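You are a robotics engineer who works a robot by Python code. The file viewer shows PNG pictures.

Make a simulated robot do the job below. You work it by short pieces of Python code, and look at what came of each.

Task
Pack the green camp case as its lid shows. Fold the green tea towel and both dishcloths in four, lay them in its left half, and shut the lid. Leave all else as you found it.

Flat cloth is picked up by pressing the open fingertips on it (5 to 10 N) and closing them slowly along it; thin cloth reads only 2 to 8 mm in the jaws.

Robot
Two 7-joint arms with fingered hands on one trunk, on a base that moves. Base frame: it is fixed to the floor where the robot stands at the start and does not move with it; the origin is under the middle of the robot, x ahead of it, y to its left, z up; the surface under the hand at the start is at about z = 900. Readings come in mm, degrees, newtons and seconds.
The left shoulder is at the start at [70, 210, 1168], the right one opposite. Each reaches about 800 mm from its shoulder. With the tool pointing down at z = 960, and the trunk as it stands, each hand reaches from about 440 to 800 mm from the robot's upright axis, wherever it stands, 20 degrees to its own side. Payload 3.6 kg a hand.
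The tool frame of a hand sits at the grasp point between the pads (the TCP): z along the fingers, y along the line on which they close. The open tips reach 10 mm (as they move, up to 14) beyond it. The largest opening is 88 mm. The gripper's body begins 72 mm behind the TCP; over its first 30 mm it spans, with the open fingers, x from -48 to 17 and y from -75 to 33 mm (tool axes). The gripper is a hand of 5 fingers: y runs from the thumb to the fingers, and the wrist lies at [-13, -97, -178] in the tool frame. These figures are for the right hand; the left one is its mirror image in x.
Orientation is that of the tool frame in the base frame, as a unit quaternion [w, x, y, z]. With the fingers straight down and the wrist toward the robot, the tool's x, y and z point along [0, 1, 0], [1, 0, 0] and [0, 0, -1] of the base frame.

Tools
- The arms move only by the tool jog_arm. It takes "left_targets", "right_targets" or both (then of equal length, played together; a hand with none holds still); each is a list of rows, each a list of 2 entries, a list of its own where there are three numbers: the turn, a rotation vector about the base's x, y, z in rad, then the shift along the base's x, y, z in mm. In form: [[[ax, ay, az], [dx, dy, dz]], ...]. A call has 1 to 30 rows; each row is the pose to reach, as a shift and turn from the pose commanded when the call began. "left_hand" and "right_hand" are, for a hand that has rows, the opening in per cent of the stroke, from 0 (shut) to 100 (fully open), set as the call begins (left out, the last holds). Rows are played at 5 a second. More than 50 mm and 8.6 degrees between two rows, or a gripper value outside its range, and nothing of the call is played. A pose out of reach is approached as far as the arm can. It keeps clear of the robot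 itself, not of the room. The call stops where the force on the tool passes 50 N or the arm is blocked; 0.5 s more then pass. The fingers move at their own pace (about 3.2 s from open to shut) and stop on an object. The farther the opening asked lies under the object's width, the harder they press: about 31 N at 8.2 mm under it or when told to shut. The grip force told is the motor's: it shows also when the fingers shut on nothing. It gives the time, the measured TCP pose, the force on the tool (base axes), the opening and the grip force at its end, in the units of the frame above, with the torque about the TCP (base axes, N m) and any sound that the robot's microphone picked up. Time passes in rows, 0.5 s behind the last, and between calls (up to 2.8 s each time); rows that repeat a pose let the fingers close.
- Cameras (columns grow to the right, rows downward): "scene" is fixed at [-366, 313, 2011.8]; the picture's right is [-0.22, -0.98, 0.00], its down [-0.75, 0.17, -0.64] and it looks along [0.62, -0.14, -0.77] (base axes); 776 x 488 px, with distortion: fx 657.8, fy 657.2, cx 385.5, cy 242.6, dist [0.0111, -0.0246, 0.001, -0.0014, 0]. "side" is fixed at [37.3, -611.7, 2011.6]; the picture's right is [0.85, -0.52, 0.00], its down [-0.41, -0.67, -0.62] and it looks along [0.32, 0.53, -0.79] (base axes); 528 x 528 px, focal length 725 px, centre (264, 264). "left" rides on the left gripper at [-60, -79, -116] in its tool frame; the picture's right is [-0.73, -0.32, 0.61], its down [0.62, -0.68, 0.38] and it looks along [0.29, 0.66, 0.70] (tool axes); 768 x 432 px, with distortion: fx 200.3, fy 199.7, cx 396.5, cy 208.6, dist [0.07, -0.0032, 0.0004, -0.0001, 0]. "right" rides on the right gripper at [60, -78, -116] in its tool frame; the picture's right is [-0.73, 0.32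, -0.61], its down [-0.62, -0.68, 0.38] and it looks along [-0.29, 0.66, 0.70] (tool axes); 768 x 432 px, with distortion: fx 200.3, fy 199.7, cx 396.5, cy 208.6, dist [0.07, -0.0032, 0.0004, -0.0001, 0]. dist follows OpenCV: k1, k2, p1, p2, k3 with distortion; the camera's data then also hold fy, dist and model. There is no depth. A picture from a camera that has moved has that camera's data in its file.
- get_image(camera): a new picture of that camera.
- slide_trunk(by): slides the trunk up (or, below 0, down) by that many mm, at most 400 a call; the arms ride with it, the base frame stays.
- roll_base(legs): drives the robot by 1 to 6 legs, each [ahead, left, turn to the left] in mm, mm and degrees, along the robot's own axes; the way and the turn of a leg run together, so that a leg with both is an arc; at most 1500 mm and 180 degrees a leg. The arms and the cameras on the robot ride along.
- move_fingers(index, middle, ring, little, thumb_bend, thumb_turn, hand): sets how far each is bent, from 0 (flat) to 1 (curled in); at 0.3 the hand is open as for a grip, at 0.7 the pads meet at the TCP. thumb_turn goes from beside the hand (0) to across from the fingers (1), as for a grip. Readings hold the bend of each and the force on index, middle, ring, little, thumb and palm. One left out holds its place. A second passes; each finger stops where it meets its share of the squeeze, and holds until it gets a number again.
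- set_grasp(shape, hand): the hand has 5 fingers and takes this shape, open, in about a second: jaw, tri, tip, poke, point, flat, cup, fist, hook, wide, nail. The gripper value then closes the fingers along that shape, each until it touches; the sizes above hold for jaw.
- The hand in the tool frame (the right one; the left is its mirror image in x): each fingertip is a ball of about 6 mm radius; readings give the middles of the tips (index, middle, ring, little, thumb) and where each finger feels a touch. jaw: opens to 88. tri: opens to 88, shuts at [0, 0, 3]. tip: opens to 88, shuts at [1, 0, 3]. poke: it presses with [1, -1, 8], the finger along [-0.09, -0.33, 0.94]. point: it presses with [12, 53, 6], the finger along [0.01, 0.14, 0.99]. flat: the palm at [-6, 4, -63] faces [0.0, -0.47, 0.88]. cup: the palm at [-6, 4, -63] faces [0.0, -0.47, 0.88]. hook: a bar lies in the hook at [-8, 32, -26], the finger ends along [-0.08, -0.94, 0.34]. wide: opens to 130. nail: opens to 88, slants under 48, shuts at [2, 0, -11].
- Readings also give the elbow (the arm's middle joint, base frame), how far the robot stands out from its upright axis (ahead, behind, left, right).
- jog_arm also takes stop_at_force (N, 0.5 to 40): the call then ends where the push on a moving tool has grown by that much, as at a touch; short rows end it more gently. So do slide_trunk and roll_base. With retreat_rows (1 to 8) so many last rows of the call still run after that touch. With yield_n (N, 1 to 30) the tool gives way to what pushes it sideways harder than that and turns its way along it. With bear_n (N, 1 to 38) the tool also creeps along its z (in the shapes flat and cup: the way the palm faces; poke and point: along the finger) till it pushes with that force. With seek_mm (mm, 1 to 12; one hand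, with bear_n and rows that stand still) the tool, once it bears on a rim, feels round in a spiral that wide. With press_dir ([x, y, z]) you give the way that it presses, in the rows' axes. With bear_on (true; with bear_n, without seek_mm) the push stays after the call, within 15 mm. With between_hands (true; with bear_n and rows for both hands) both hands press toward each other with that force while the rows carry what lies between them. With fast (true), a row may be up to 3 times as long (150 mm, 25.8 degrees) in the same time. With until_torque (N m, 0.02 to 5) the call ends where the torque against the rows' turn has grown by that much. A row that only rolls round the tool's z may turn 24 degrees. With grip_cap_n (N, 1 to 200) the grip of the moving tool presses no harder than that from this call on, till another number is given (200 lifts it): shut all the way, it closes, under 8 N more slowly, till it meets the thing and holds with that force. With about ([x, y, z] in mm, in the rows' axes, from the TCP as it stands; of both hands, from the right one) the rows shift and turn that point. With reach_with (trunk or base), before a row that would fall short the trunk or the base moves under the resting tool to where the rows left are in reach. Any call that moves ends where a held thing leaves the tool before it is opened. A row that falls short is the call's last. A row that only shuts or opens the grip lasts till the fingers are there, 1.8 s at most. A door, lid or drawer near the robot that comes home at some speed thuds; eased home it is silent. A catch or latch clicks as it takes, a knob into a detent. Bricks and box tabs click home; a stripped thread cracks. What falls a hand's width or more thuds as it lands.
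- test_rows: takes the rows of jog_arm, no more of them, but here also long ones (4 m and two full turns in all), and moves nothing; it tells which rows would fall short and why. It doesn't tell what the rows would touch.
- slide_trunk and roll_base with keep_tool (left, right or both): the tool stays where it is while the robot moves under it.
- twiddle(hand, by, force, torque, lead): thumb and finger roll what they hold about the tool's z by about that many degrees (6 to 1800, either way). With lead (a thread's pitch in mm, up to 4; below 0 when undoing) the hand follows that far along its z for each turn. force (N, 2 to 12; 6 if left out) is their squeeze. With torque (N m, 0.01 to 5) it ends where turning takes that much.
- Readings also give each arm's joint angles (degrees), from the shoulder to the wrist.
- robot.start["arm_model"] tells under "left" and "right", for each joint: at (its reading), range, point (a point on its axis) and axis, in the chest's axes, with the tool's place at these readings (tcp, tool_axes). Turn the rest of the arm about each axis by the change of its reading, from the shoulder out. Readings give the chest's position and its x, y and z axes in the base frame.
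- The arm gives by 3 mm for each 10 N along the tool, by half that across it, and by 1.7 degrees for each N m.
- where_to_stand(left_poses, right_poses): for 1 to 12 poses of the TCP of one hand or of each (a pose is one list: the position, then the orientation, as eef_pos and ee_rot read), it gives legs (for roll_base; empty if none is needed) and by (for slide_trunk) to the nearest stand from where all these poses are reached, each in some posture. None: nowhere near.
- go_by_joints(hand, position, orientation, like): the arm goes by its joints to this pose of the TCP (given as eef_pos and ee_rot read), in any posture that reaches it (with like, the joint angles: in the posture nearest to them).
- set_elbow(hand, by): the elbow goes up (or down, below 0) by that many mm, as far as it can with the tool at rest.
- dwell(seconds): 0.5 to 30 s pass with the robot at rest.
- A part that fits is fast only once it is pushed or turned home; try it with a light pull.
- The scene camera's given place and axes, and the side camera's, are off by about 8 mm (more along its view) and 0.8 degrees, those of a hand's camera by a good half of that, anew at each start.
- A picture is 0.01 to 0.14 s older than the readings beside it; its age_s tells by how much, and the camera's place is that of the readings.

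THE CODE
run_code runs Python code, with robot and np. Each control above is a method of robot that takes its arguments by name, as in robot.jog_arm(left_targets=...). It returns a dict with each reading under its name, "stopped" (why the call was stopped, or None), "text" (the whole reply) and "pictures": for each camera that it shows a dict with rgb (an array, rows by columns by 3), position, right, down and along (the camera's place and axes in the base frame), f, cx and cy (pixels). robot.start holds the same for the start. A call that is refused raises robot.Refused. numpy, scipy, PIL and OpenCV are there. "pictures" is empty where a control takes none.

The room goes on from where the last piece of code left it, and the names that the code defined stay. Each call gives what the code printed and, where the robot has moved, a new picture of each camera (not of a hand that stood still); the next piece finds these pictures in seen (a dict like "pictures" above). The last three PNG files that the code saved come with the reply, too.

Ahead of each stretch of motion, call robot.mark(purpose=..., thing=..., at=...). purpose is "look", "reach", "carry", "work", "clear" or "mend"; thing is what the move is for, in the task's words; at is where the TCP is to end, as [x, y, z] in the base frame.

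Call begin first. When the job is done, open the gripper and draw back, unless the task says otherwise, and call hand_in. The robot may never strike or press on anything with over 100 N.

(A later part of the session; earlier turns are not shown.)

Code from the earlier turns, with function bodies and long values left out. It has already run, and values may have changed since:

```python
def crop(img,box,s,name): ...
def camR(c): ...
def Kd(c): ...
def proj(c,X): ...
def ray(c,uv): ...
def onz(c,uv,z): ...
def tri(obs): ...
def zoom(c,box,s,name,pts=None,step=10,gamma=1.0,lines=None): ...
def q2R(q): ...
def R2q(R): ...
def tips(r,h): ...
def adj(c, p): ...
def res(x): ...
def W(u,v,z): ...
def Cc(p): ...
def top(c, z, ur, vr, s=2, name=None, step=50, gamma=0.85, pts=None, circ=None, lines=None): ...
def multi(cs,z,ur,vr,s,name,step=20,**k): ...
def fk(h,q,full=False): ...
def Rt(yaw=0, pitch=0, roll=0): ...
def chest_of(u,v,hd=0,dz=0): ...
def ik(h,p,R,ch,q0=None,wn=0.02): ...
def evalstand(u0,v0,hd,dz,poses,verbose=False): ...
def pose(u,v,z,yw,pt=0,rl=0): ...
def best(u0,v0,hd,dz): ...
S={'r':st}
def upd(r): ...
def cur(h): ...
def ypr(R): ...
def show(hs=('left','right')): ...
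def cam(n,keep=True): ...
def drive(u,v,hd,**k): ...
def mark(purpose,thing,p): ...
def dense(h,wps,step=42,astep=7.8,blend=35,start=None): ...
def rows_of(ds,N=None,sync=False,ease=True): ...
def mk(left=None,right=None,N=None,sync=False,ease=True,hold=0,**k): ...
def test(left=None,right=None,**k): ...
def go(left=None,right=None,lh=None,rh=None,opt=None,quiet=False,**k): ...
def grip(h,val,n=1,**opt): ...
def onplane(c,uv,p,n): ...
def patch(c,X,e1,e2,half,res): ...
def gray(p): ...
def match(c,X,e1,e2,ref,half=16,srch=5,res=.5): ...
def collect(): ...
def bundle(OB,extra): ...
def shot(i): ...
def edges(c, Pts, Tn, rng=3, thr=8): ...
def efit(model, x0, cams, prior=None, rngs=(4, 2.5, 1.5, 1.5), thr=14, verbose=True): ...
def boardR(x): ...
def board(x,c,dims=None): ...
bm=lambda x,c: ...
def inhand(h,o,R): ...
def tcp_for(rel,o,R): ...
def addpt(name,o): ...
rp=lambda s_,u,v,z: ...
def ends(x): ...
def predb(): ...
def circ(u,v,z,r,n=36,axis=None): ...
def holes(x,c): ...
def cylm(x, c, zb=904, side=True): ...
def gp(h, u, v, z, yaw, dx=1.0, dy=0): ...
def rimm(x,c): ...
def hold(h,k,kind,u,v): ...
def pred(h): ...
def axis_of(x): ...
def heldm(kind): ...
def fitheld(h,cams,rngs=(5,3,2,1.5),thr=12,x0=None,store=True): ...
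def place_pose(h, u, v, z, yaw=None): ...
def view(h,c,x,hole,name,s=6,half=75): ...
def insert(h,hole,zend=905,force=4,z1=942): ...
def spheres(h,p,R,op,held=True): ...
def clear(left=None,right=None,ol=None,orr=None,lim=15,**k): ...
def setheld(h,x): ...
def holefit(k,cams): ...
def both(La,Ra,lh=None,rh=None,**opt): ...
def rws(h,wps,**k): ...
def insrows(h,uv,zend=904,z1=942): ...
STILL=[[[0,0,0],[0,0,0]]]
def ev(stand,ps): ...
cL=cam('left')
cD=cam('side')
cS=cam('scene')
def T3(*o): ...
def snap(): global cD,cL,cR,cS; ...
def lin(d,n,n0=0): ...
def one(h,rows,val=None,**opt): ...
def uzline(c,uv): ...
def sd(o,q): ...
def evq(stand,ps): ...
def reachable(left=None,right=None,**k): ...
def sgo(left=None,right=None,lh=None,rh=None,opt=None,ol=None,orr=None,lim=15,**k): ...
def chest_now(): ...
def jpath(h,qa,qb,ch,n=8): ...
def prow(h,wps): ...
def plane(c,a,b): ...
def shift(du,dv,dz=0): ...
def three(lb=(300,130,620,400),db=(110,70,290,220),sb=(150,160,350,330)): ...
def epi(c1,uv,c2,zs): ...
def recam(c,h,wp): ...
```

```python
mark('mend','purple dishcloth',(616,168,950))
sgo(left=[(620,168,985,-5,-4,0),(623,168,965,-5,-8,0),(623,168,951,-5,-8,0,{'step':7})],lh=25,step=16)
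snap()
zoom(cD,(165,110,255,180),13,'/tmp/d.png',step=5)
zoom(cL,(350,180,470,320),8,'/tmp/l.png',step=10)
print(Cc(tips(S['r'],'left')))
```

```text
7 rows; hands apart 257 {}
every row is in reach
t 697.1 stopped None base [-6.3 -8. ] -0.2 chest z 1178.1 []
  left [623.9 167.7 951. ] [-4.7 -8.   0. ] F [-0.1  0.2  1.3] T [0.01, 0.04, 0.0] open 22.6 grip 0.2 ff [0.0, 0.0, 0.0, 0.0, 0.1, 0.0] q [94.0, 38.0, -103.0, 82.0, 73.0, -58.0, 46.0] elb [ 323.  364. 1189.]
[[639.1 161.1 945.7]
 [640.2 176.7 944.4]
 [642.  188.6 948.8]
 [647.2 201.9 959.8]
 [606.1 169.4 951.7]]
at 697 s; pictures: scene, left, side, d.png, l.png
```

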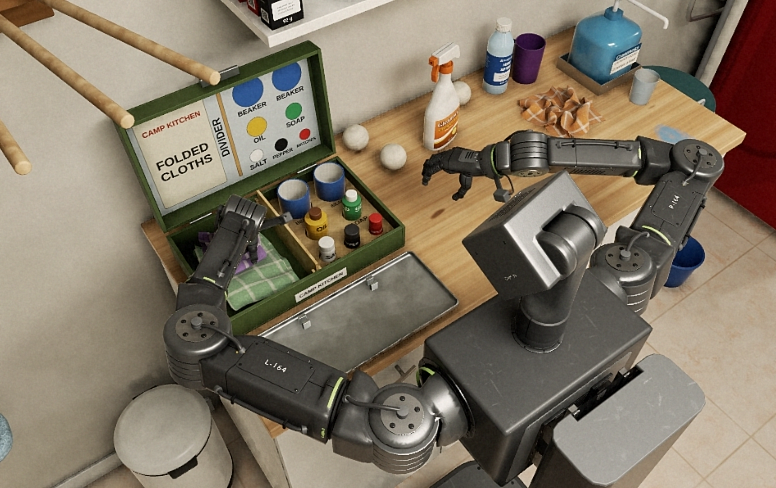

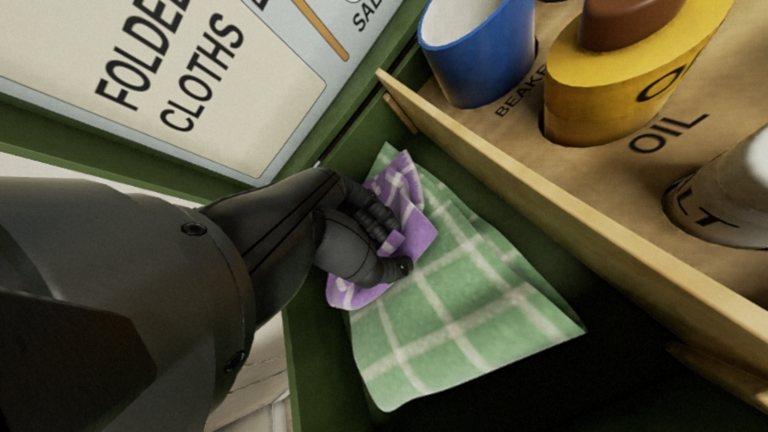

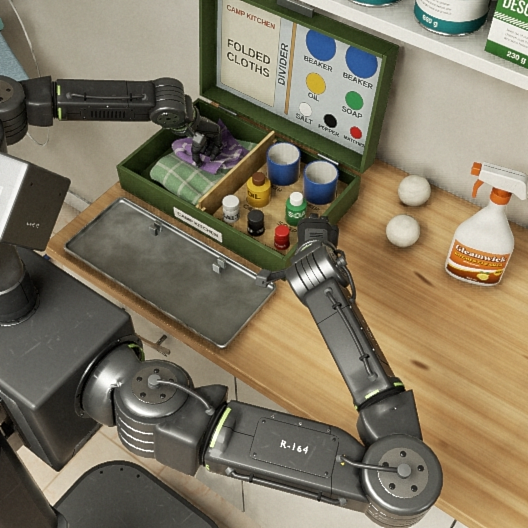

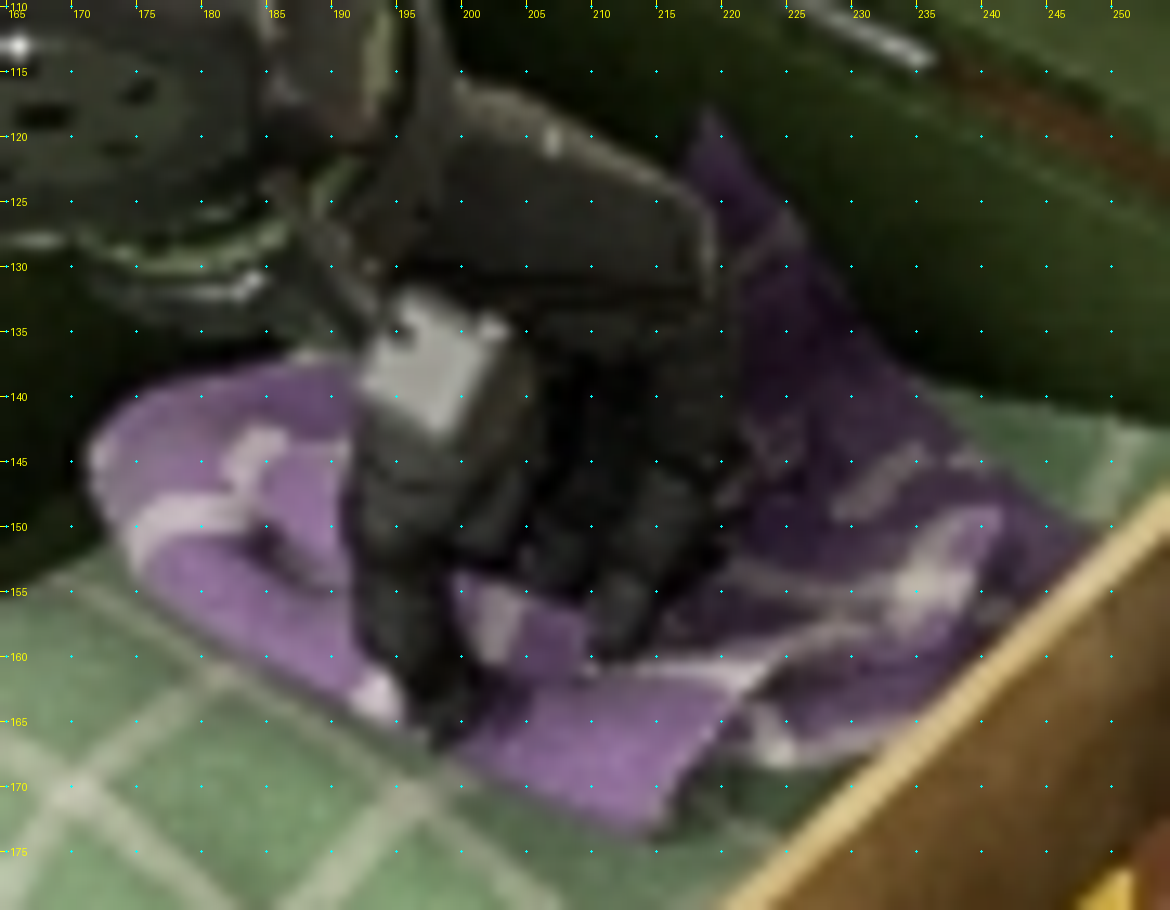

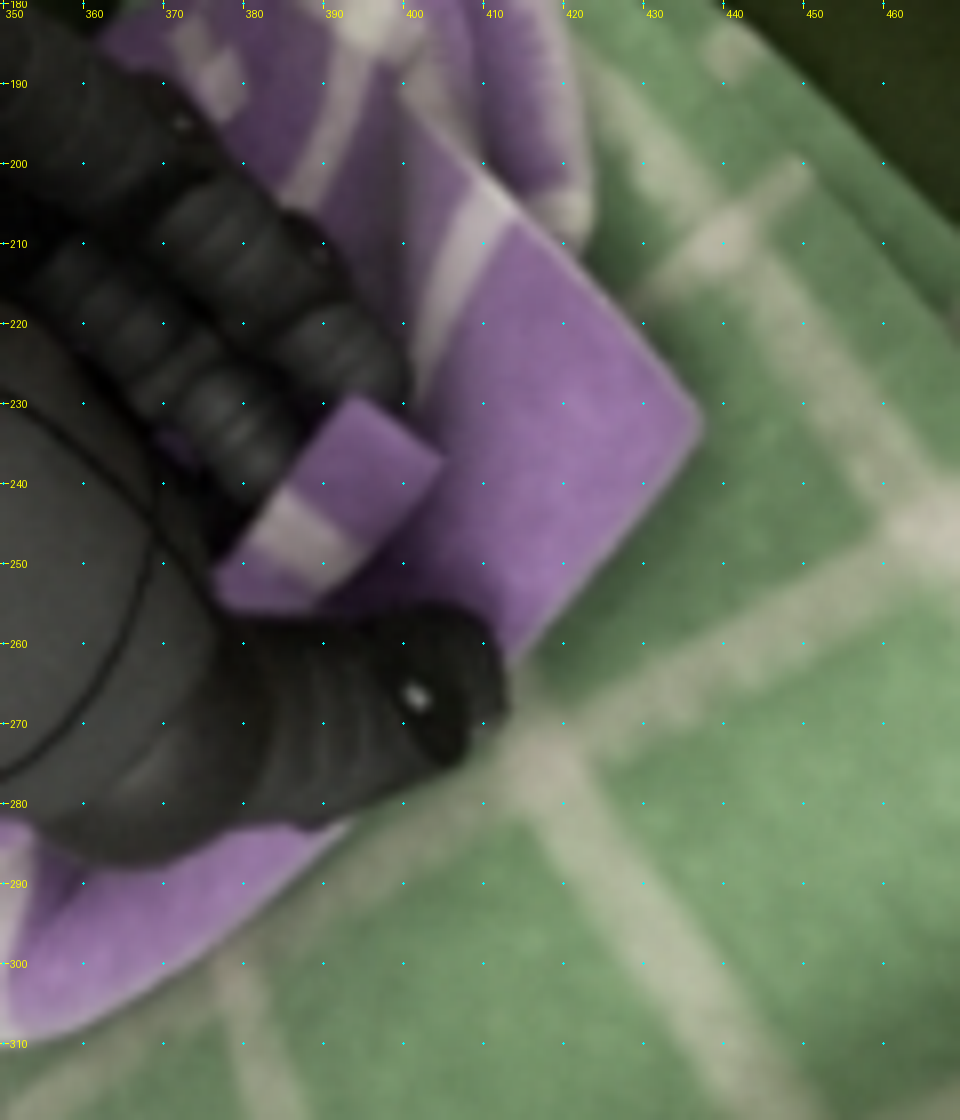

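```python
mark('mend','purple dishcloth',(650,200,1000))
r=one('left',STILL*6,val=0,grip_cap_n=16)
sgo(left=[(626,172,972,-5,-8,0),(645,195,1000,-6,-8,0)],step=12)
snap()
three()
```

```text
t 700.1 stopped None base [-6.3 -8. ] -0.2 chest z 1178.1 []
  left [623.8 168.  951.1] [-4.7 -7.9  0.1] F [-0.1  0.5  1.4] T [-0.04, 0.04, -0.02] open 0.0 grip 15.3 ff [0.0, 0.0, 0.1, 0.0, 0.1, 0.0] q [94.0, 38.0, -103.0, 82.0, 73.0, -58.0, 46.0] elb [ 322.  364. 1189.]
  right [ 458.4 -189.5 1071.5] [32.3 20.7  0. ] F [-0.7 -0.3  0.4] T [0.01, -0.04, -0.06] open 53.4 grip 0.0 ff [0.1, 0.1, 0.1, 0.0, 0.1, 0.1] q [81.0, 76.0, -74.0, 135.0, 62.0, -46.0, 37.0] elb [ 155. -512. 1171.]
7 rows; hands apart 260 {}
every row is in reach
t 701.9 stopped None base [-6.3 -8. ] -0.2 chest z 1178.1 []
  left [644.4 195.  999.4] [-6.2 -8.   0. ] F [-0.3  0.   0.4] T [-0.0, -0.01, 0.0] open 0.0 grip 15.9 ff [0.0, 0.1, 0.1, 0.0, 0.0, 0.0] q [97.0, 38.0, -99.0, 75.0, 80.0, -62.0, 35.0] elb [ 320.  365. 1204.]
at 702 s; pictures: scene, left, side, l.png, d.png, s.png
```

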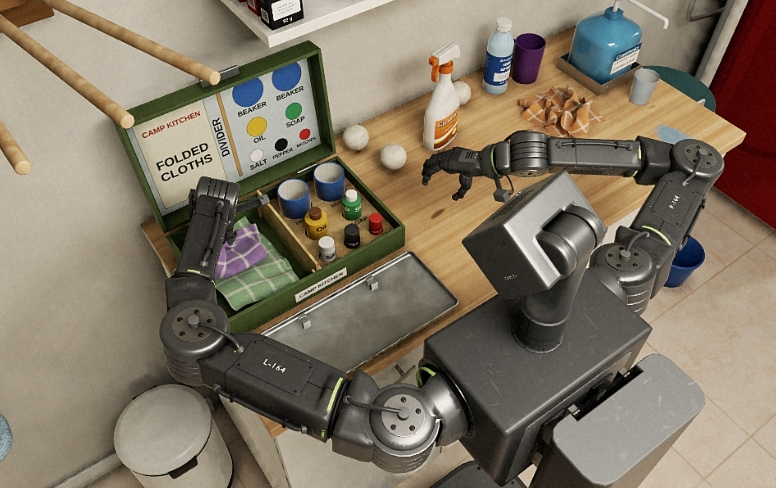

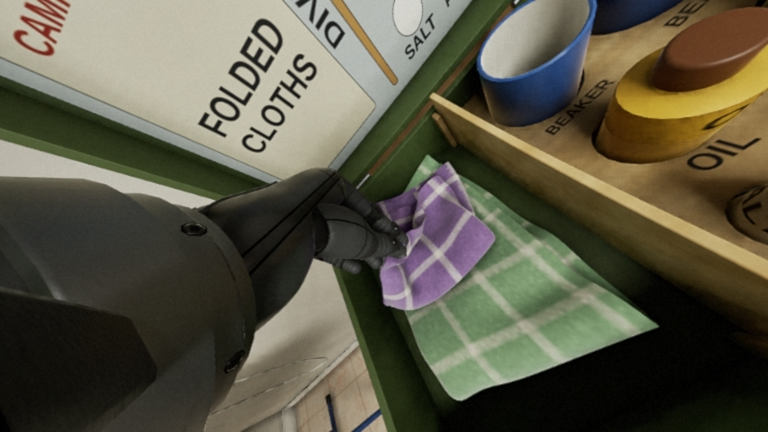

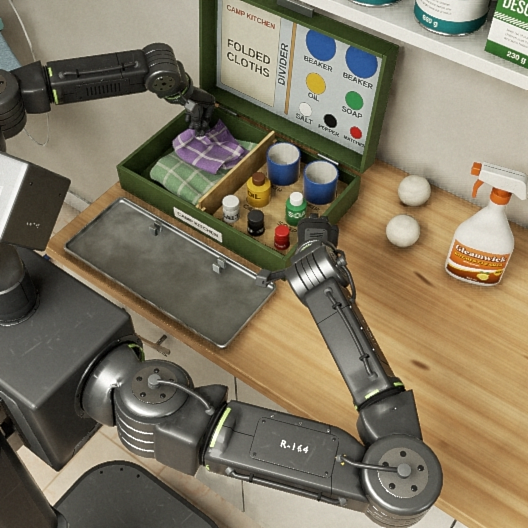

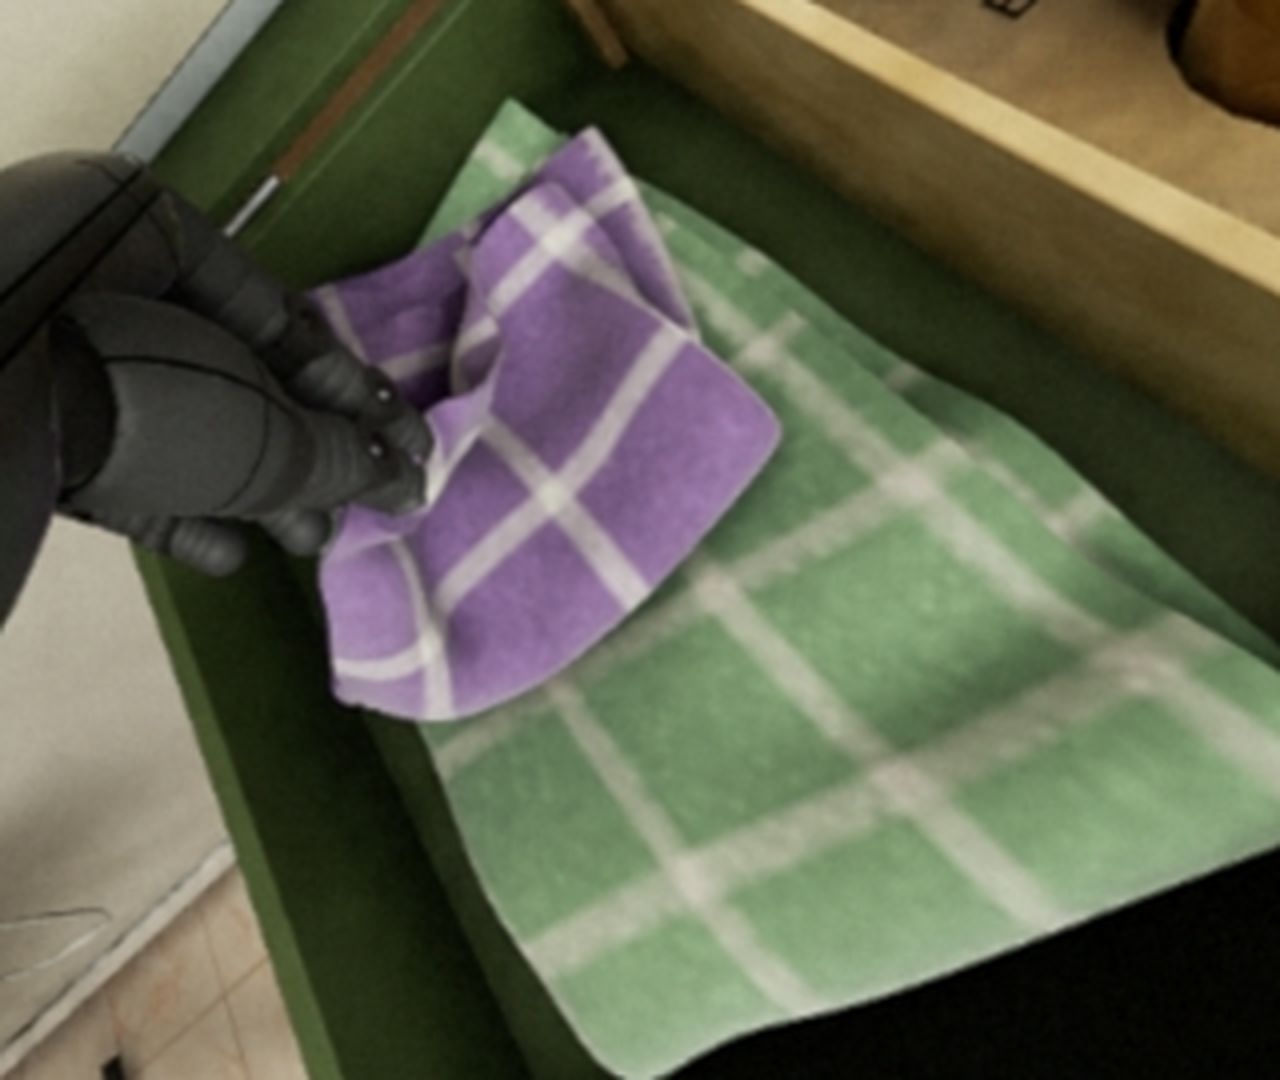

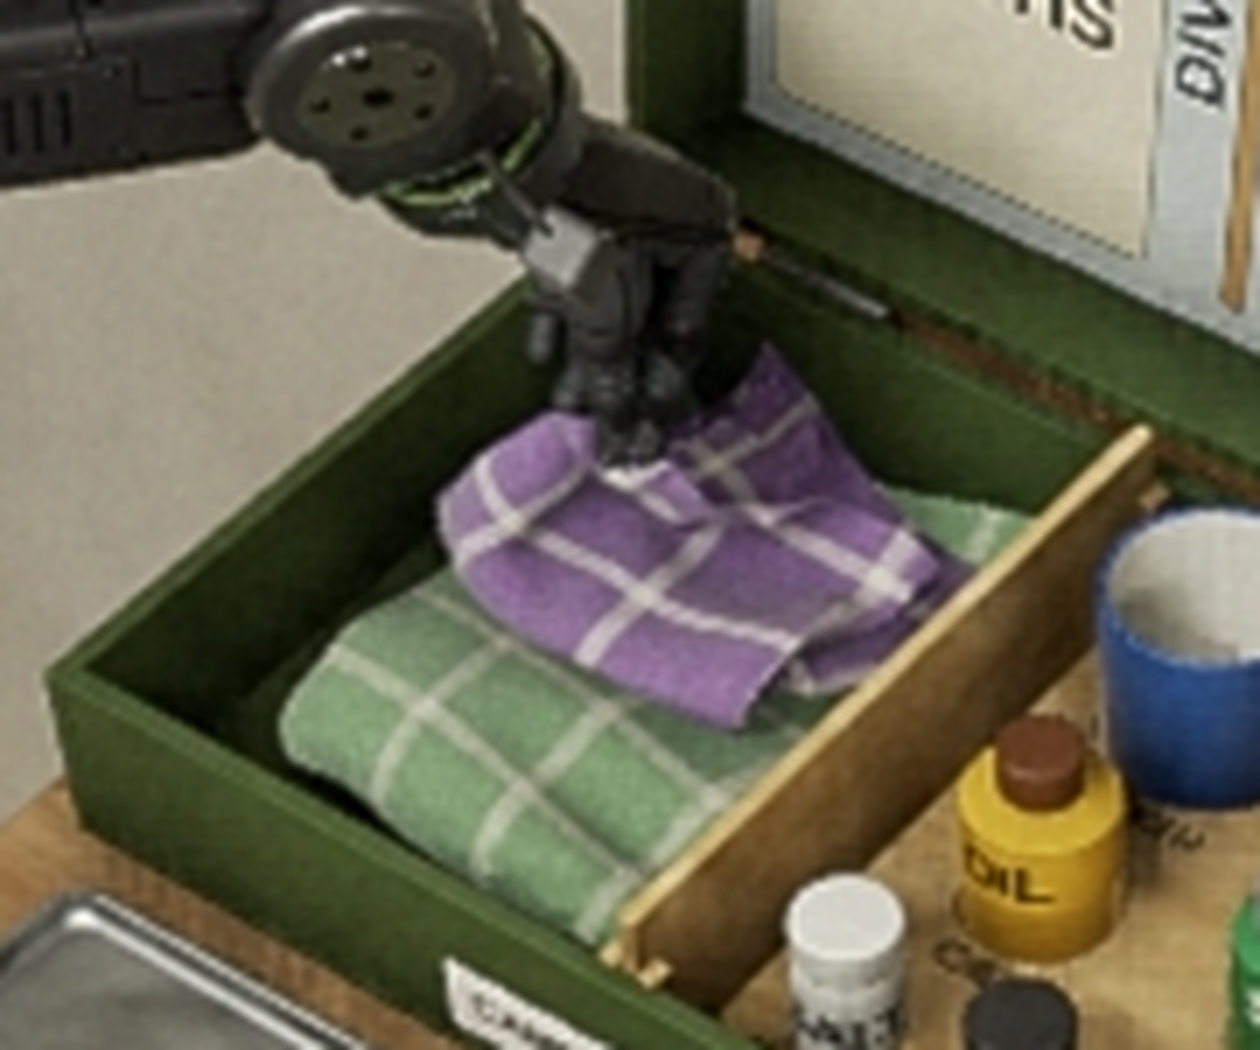

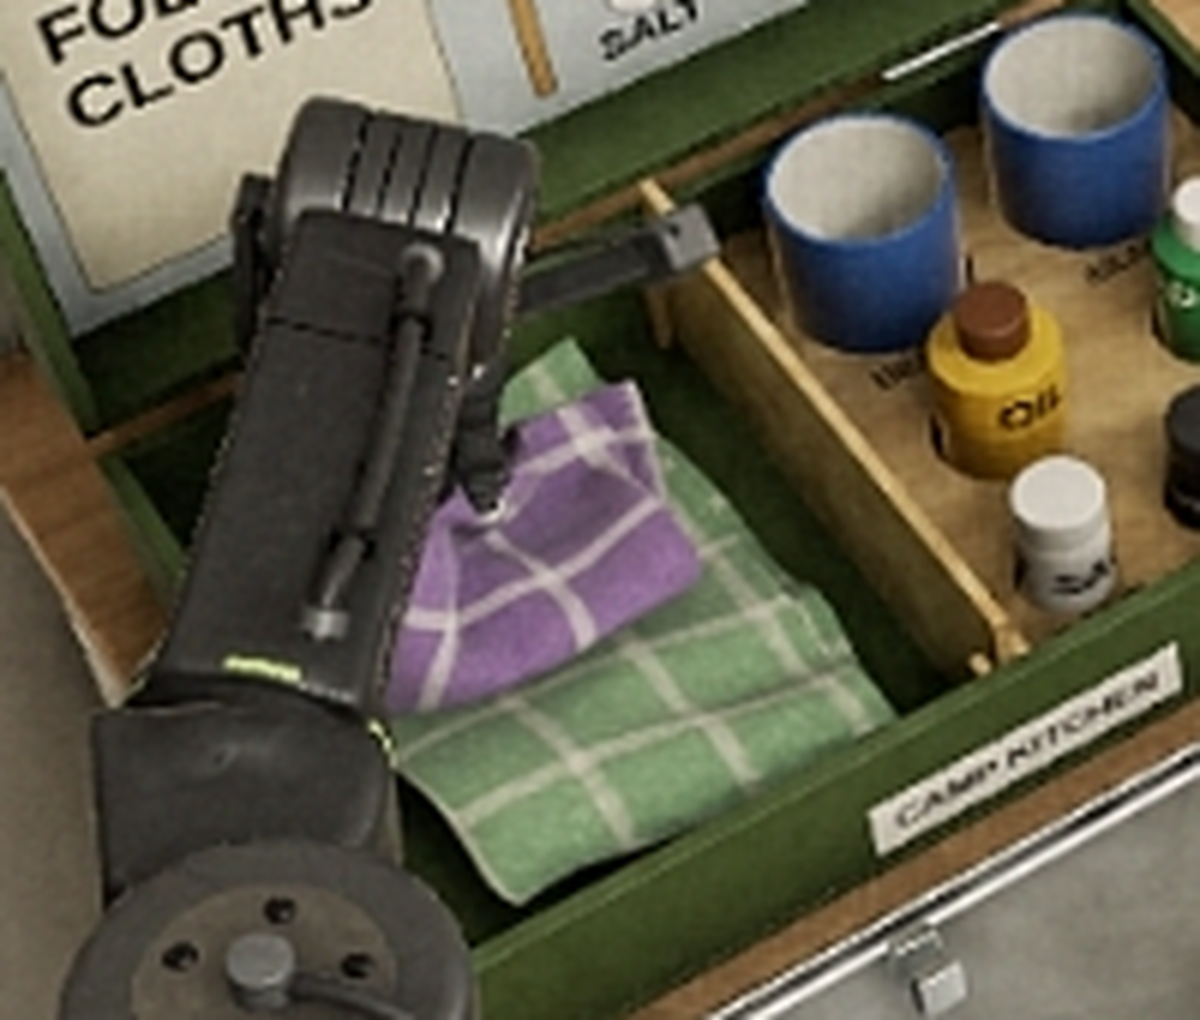

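```python
show()
L=[(675,212,998,-8,-8,0),(702,222,982,-10,-8,0)]
print(reachable(L,None,step=10), reachable(L+[(714,224,968,-10,-8,0)],None,step=10))
mark('mend','purple dishcloth',(702,222,982))
sgo(left=L,step=11)
snap()
three()
```

```text
t 701.9 stopped None base [-6.3 -8. ] -0.2 chest z 1178.1 []
  left [644.4 195.  999.4] [-6.2 -8.   0. ] F [-0.3  0.   0.4] T [-0.0, -0.01, 0.0] open 0.0 grip 15.9 ff [0.0, 0.1, 0.1, 0.0, 0.0, 0.0] q [97.0, 38.0, -99.0, 75.0, 80.0, -62.0, 35.0] elb [ 320.  365. 1204.]
  right [ 458.4 -189.4 1071.5] [32.3 20.7  0. ] F [-0.9 -0.5  0.4] T [0.03, -0.05, -0.04] open 53.4 grip 0.0 ff [0.0, 0.1, 0.1, 0.0, 0.0, 0.0] q [81.0, 76.0, -74.0, 135.0, 62.0, -46.0, 37.0] elb [ 155. -512. 1171.]
(True, 'every row is in reach') (True, 'every row is in reach')
8 rows; hands apart 295 {}
every row is in reach
t 703.9 stopped None base [-6.3 -8. ] -0.2 chest z 1178.1 []
  left [702.3 221.5 982.1] [-9.6 -8.   0.1] F [-0.4  0.1  0.8] T [-0.01, -0.03, 0.02] open 0.0 grip 15.6 ff [0.0, 0.0, 0.0, 0.0, 0.0, 0.1] q [91.0, 28.0, -94.0, 47.0, 87.0, -59.0, 12.0] elb [ 347.  317. 1182.]
at 704 s; pictures: scene, left, side, l.png, d.png, s.png
```

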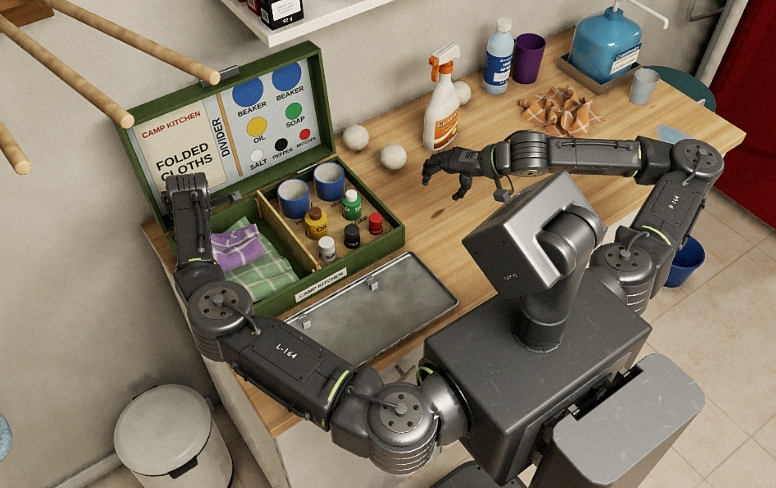

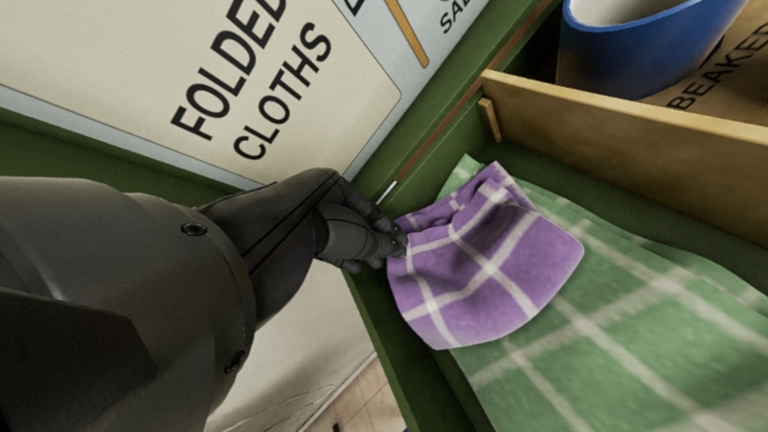

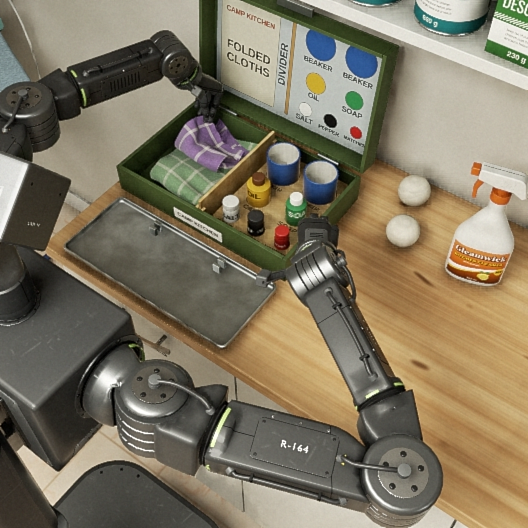

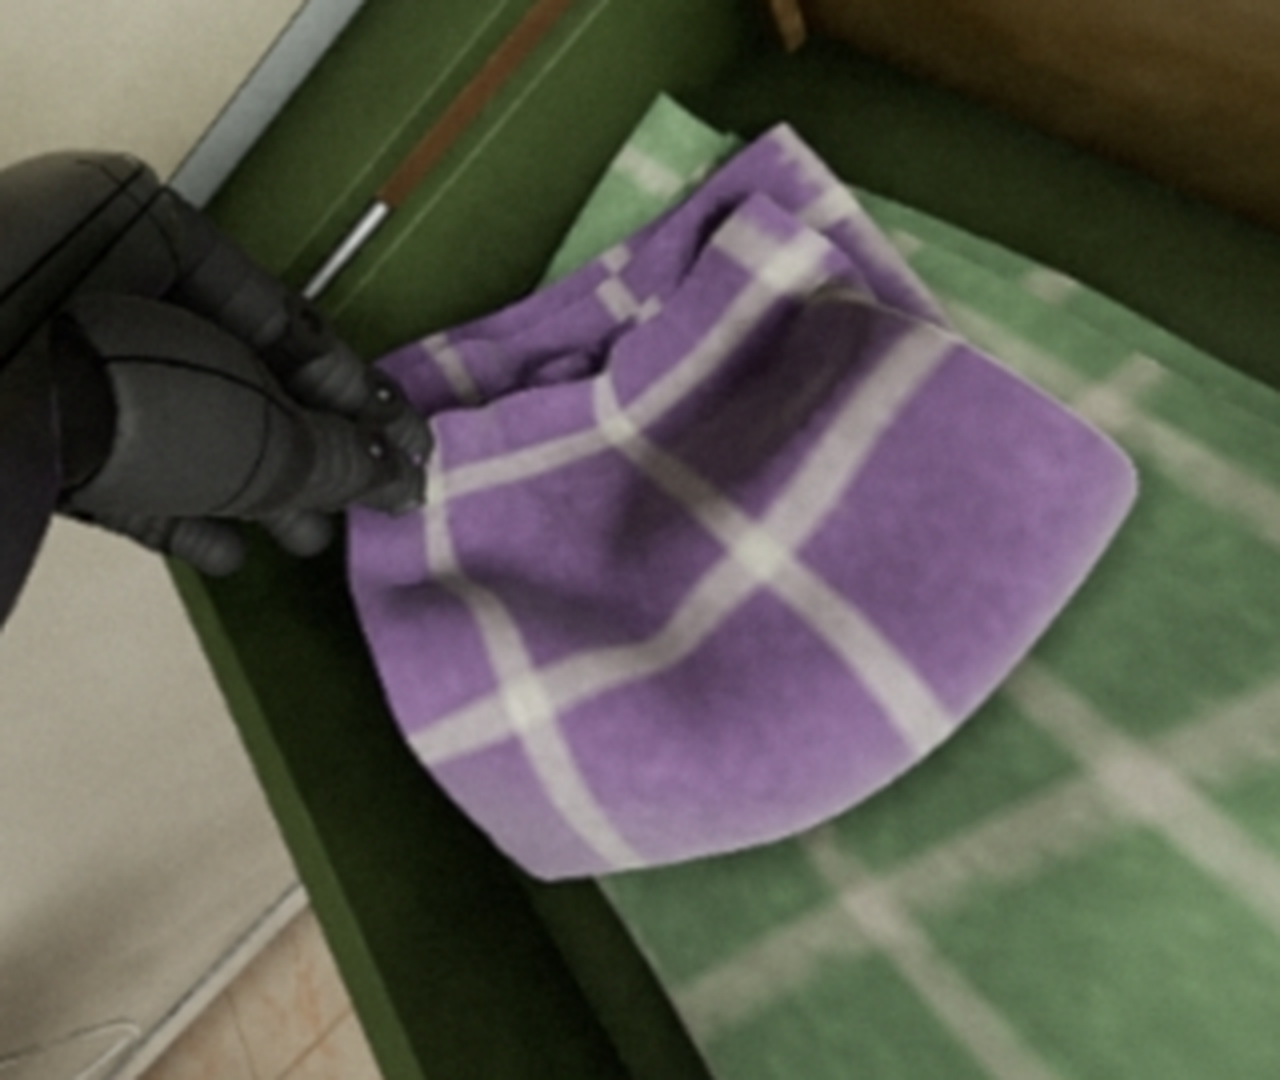

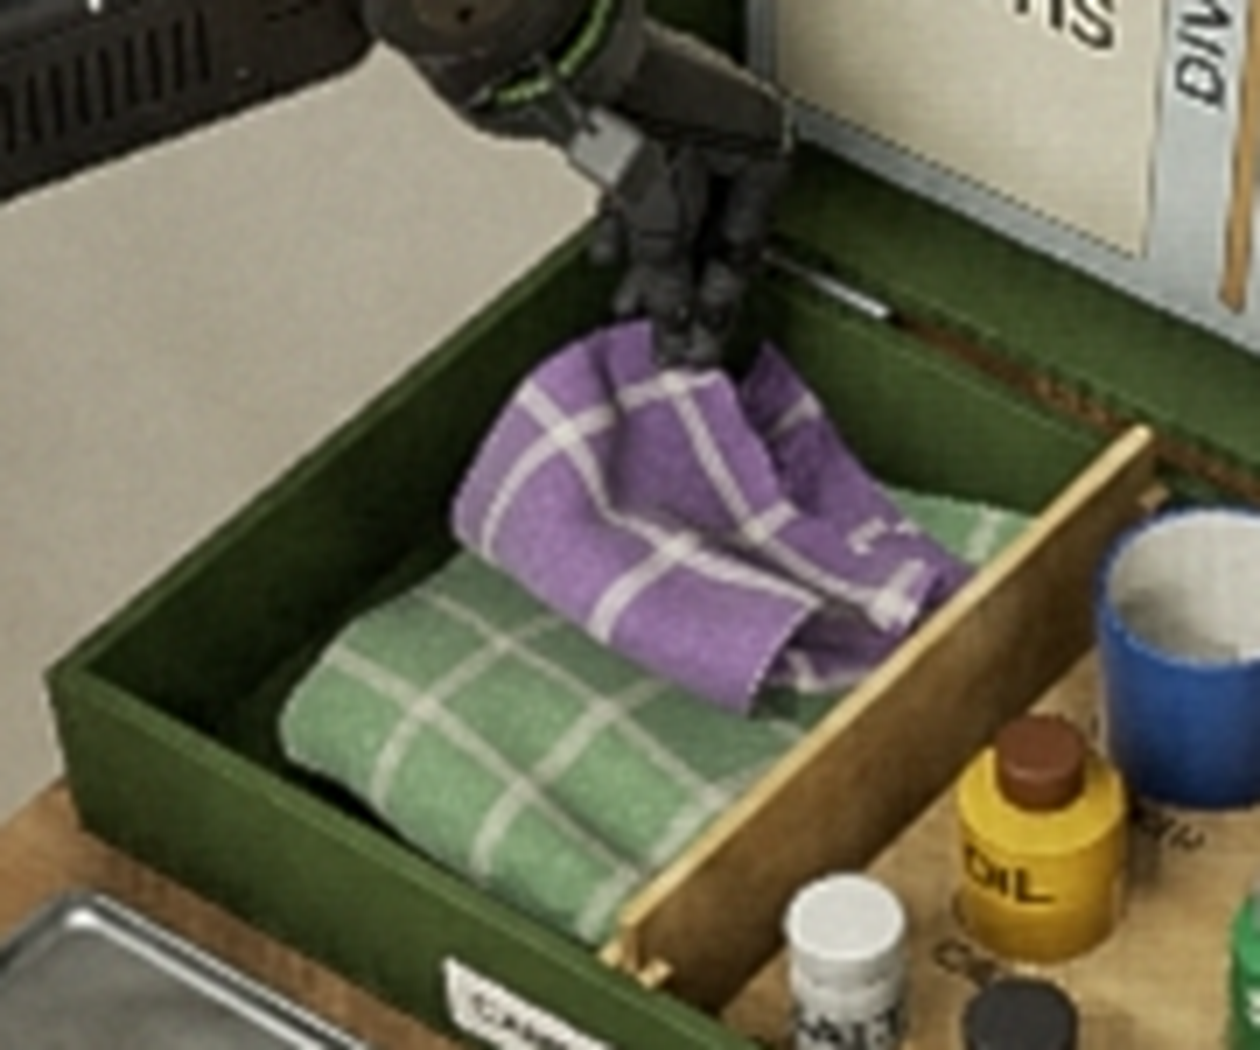

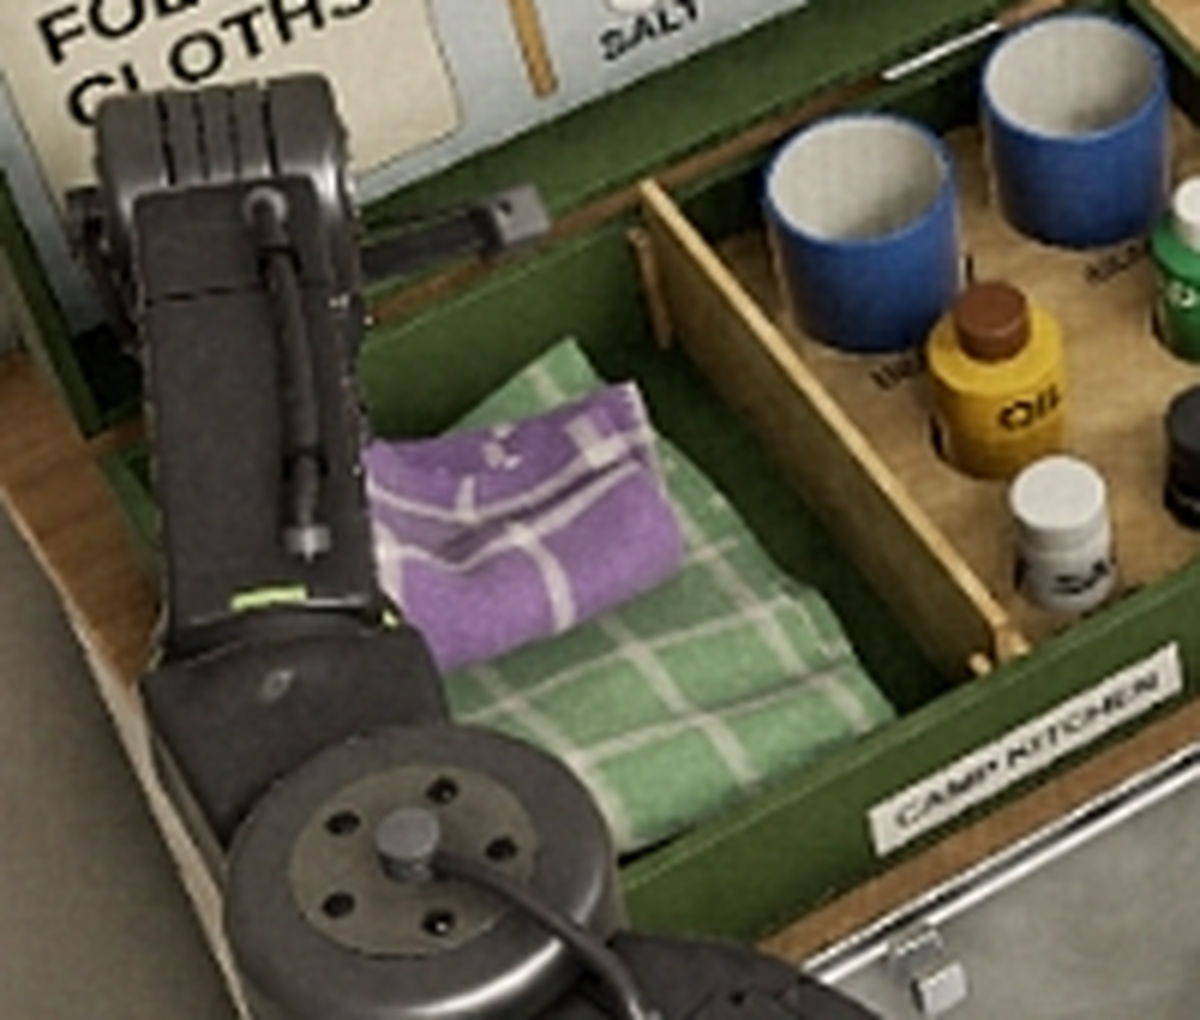

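```python
show()
L=[(712,226,972,-10,-8,0),(717,228,963,-10,-8,0)]
print(reachable(L,None,step=8))
mark('mend','purple dishcloth',(717,228,963))
sgo(left=L,step=8)
snap()
three()
```

```text
t 703.9 stopped None base [-6.3 -8. ] -0.2 chest z 1178.1 []
  left [702.3 221.5 982.1] [-9.6 -8.   0.1] F [-0.4  0.1  0.8] T [-0.01, -0.03, 0.02] open 0.0 grip 15.6 ff [0.0, 0.0, 0.0, 0.0, 0.0, 0.1] q [91.0, 28.0, -94.0, 47.0, 87.0, -59.0, 12.0] elb [ 347.  317. 1182.]
  right [ 458.5 -189.5 1071.5] [32.3 20.7  0. ] F [-0.7 -0.4  0.4] T [0.01, -0.05, -0.05] open 53.4 grip 0.1 ff [0.0, 0.1, 0.0, 0.0, 0.0, 0.0] q [81.0, 76.0, -74.0, 135.0, 62.0, -46.0, 37.0] elb [ 155. -512. 1171.]
(True, 'every row is in reach')
5 rows; hands apart 341 {('left', 'wB'): (8.8, 5.0, 3.0)}
every row is in reach
t 706.2 stopped None base [-6.3 -8. ] -0.2 chest z 1178.1 []
  left [716.6 229.  963.5] [-10.   -8.    0.2] F [-0.1  0.   1.1] T [0.02, 0.02, 0.03] open 0.0 grip 16.1 ff [0.0, 0.1, 0.0, 0.0, 0.0, 0.0] q [88.0, 23.0, -92.0, 36.0, 89.0, -58.0, 4.0] elb [ 355.  292. 1169.]
at 706 s; pictures: scene, left, side, l.png, d.png, s.png
```

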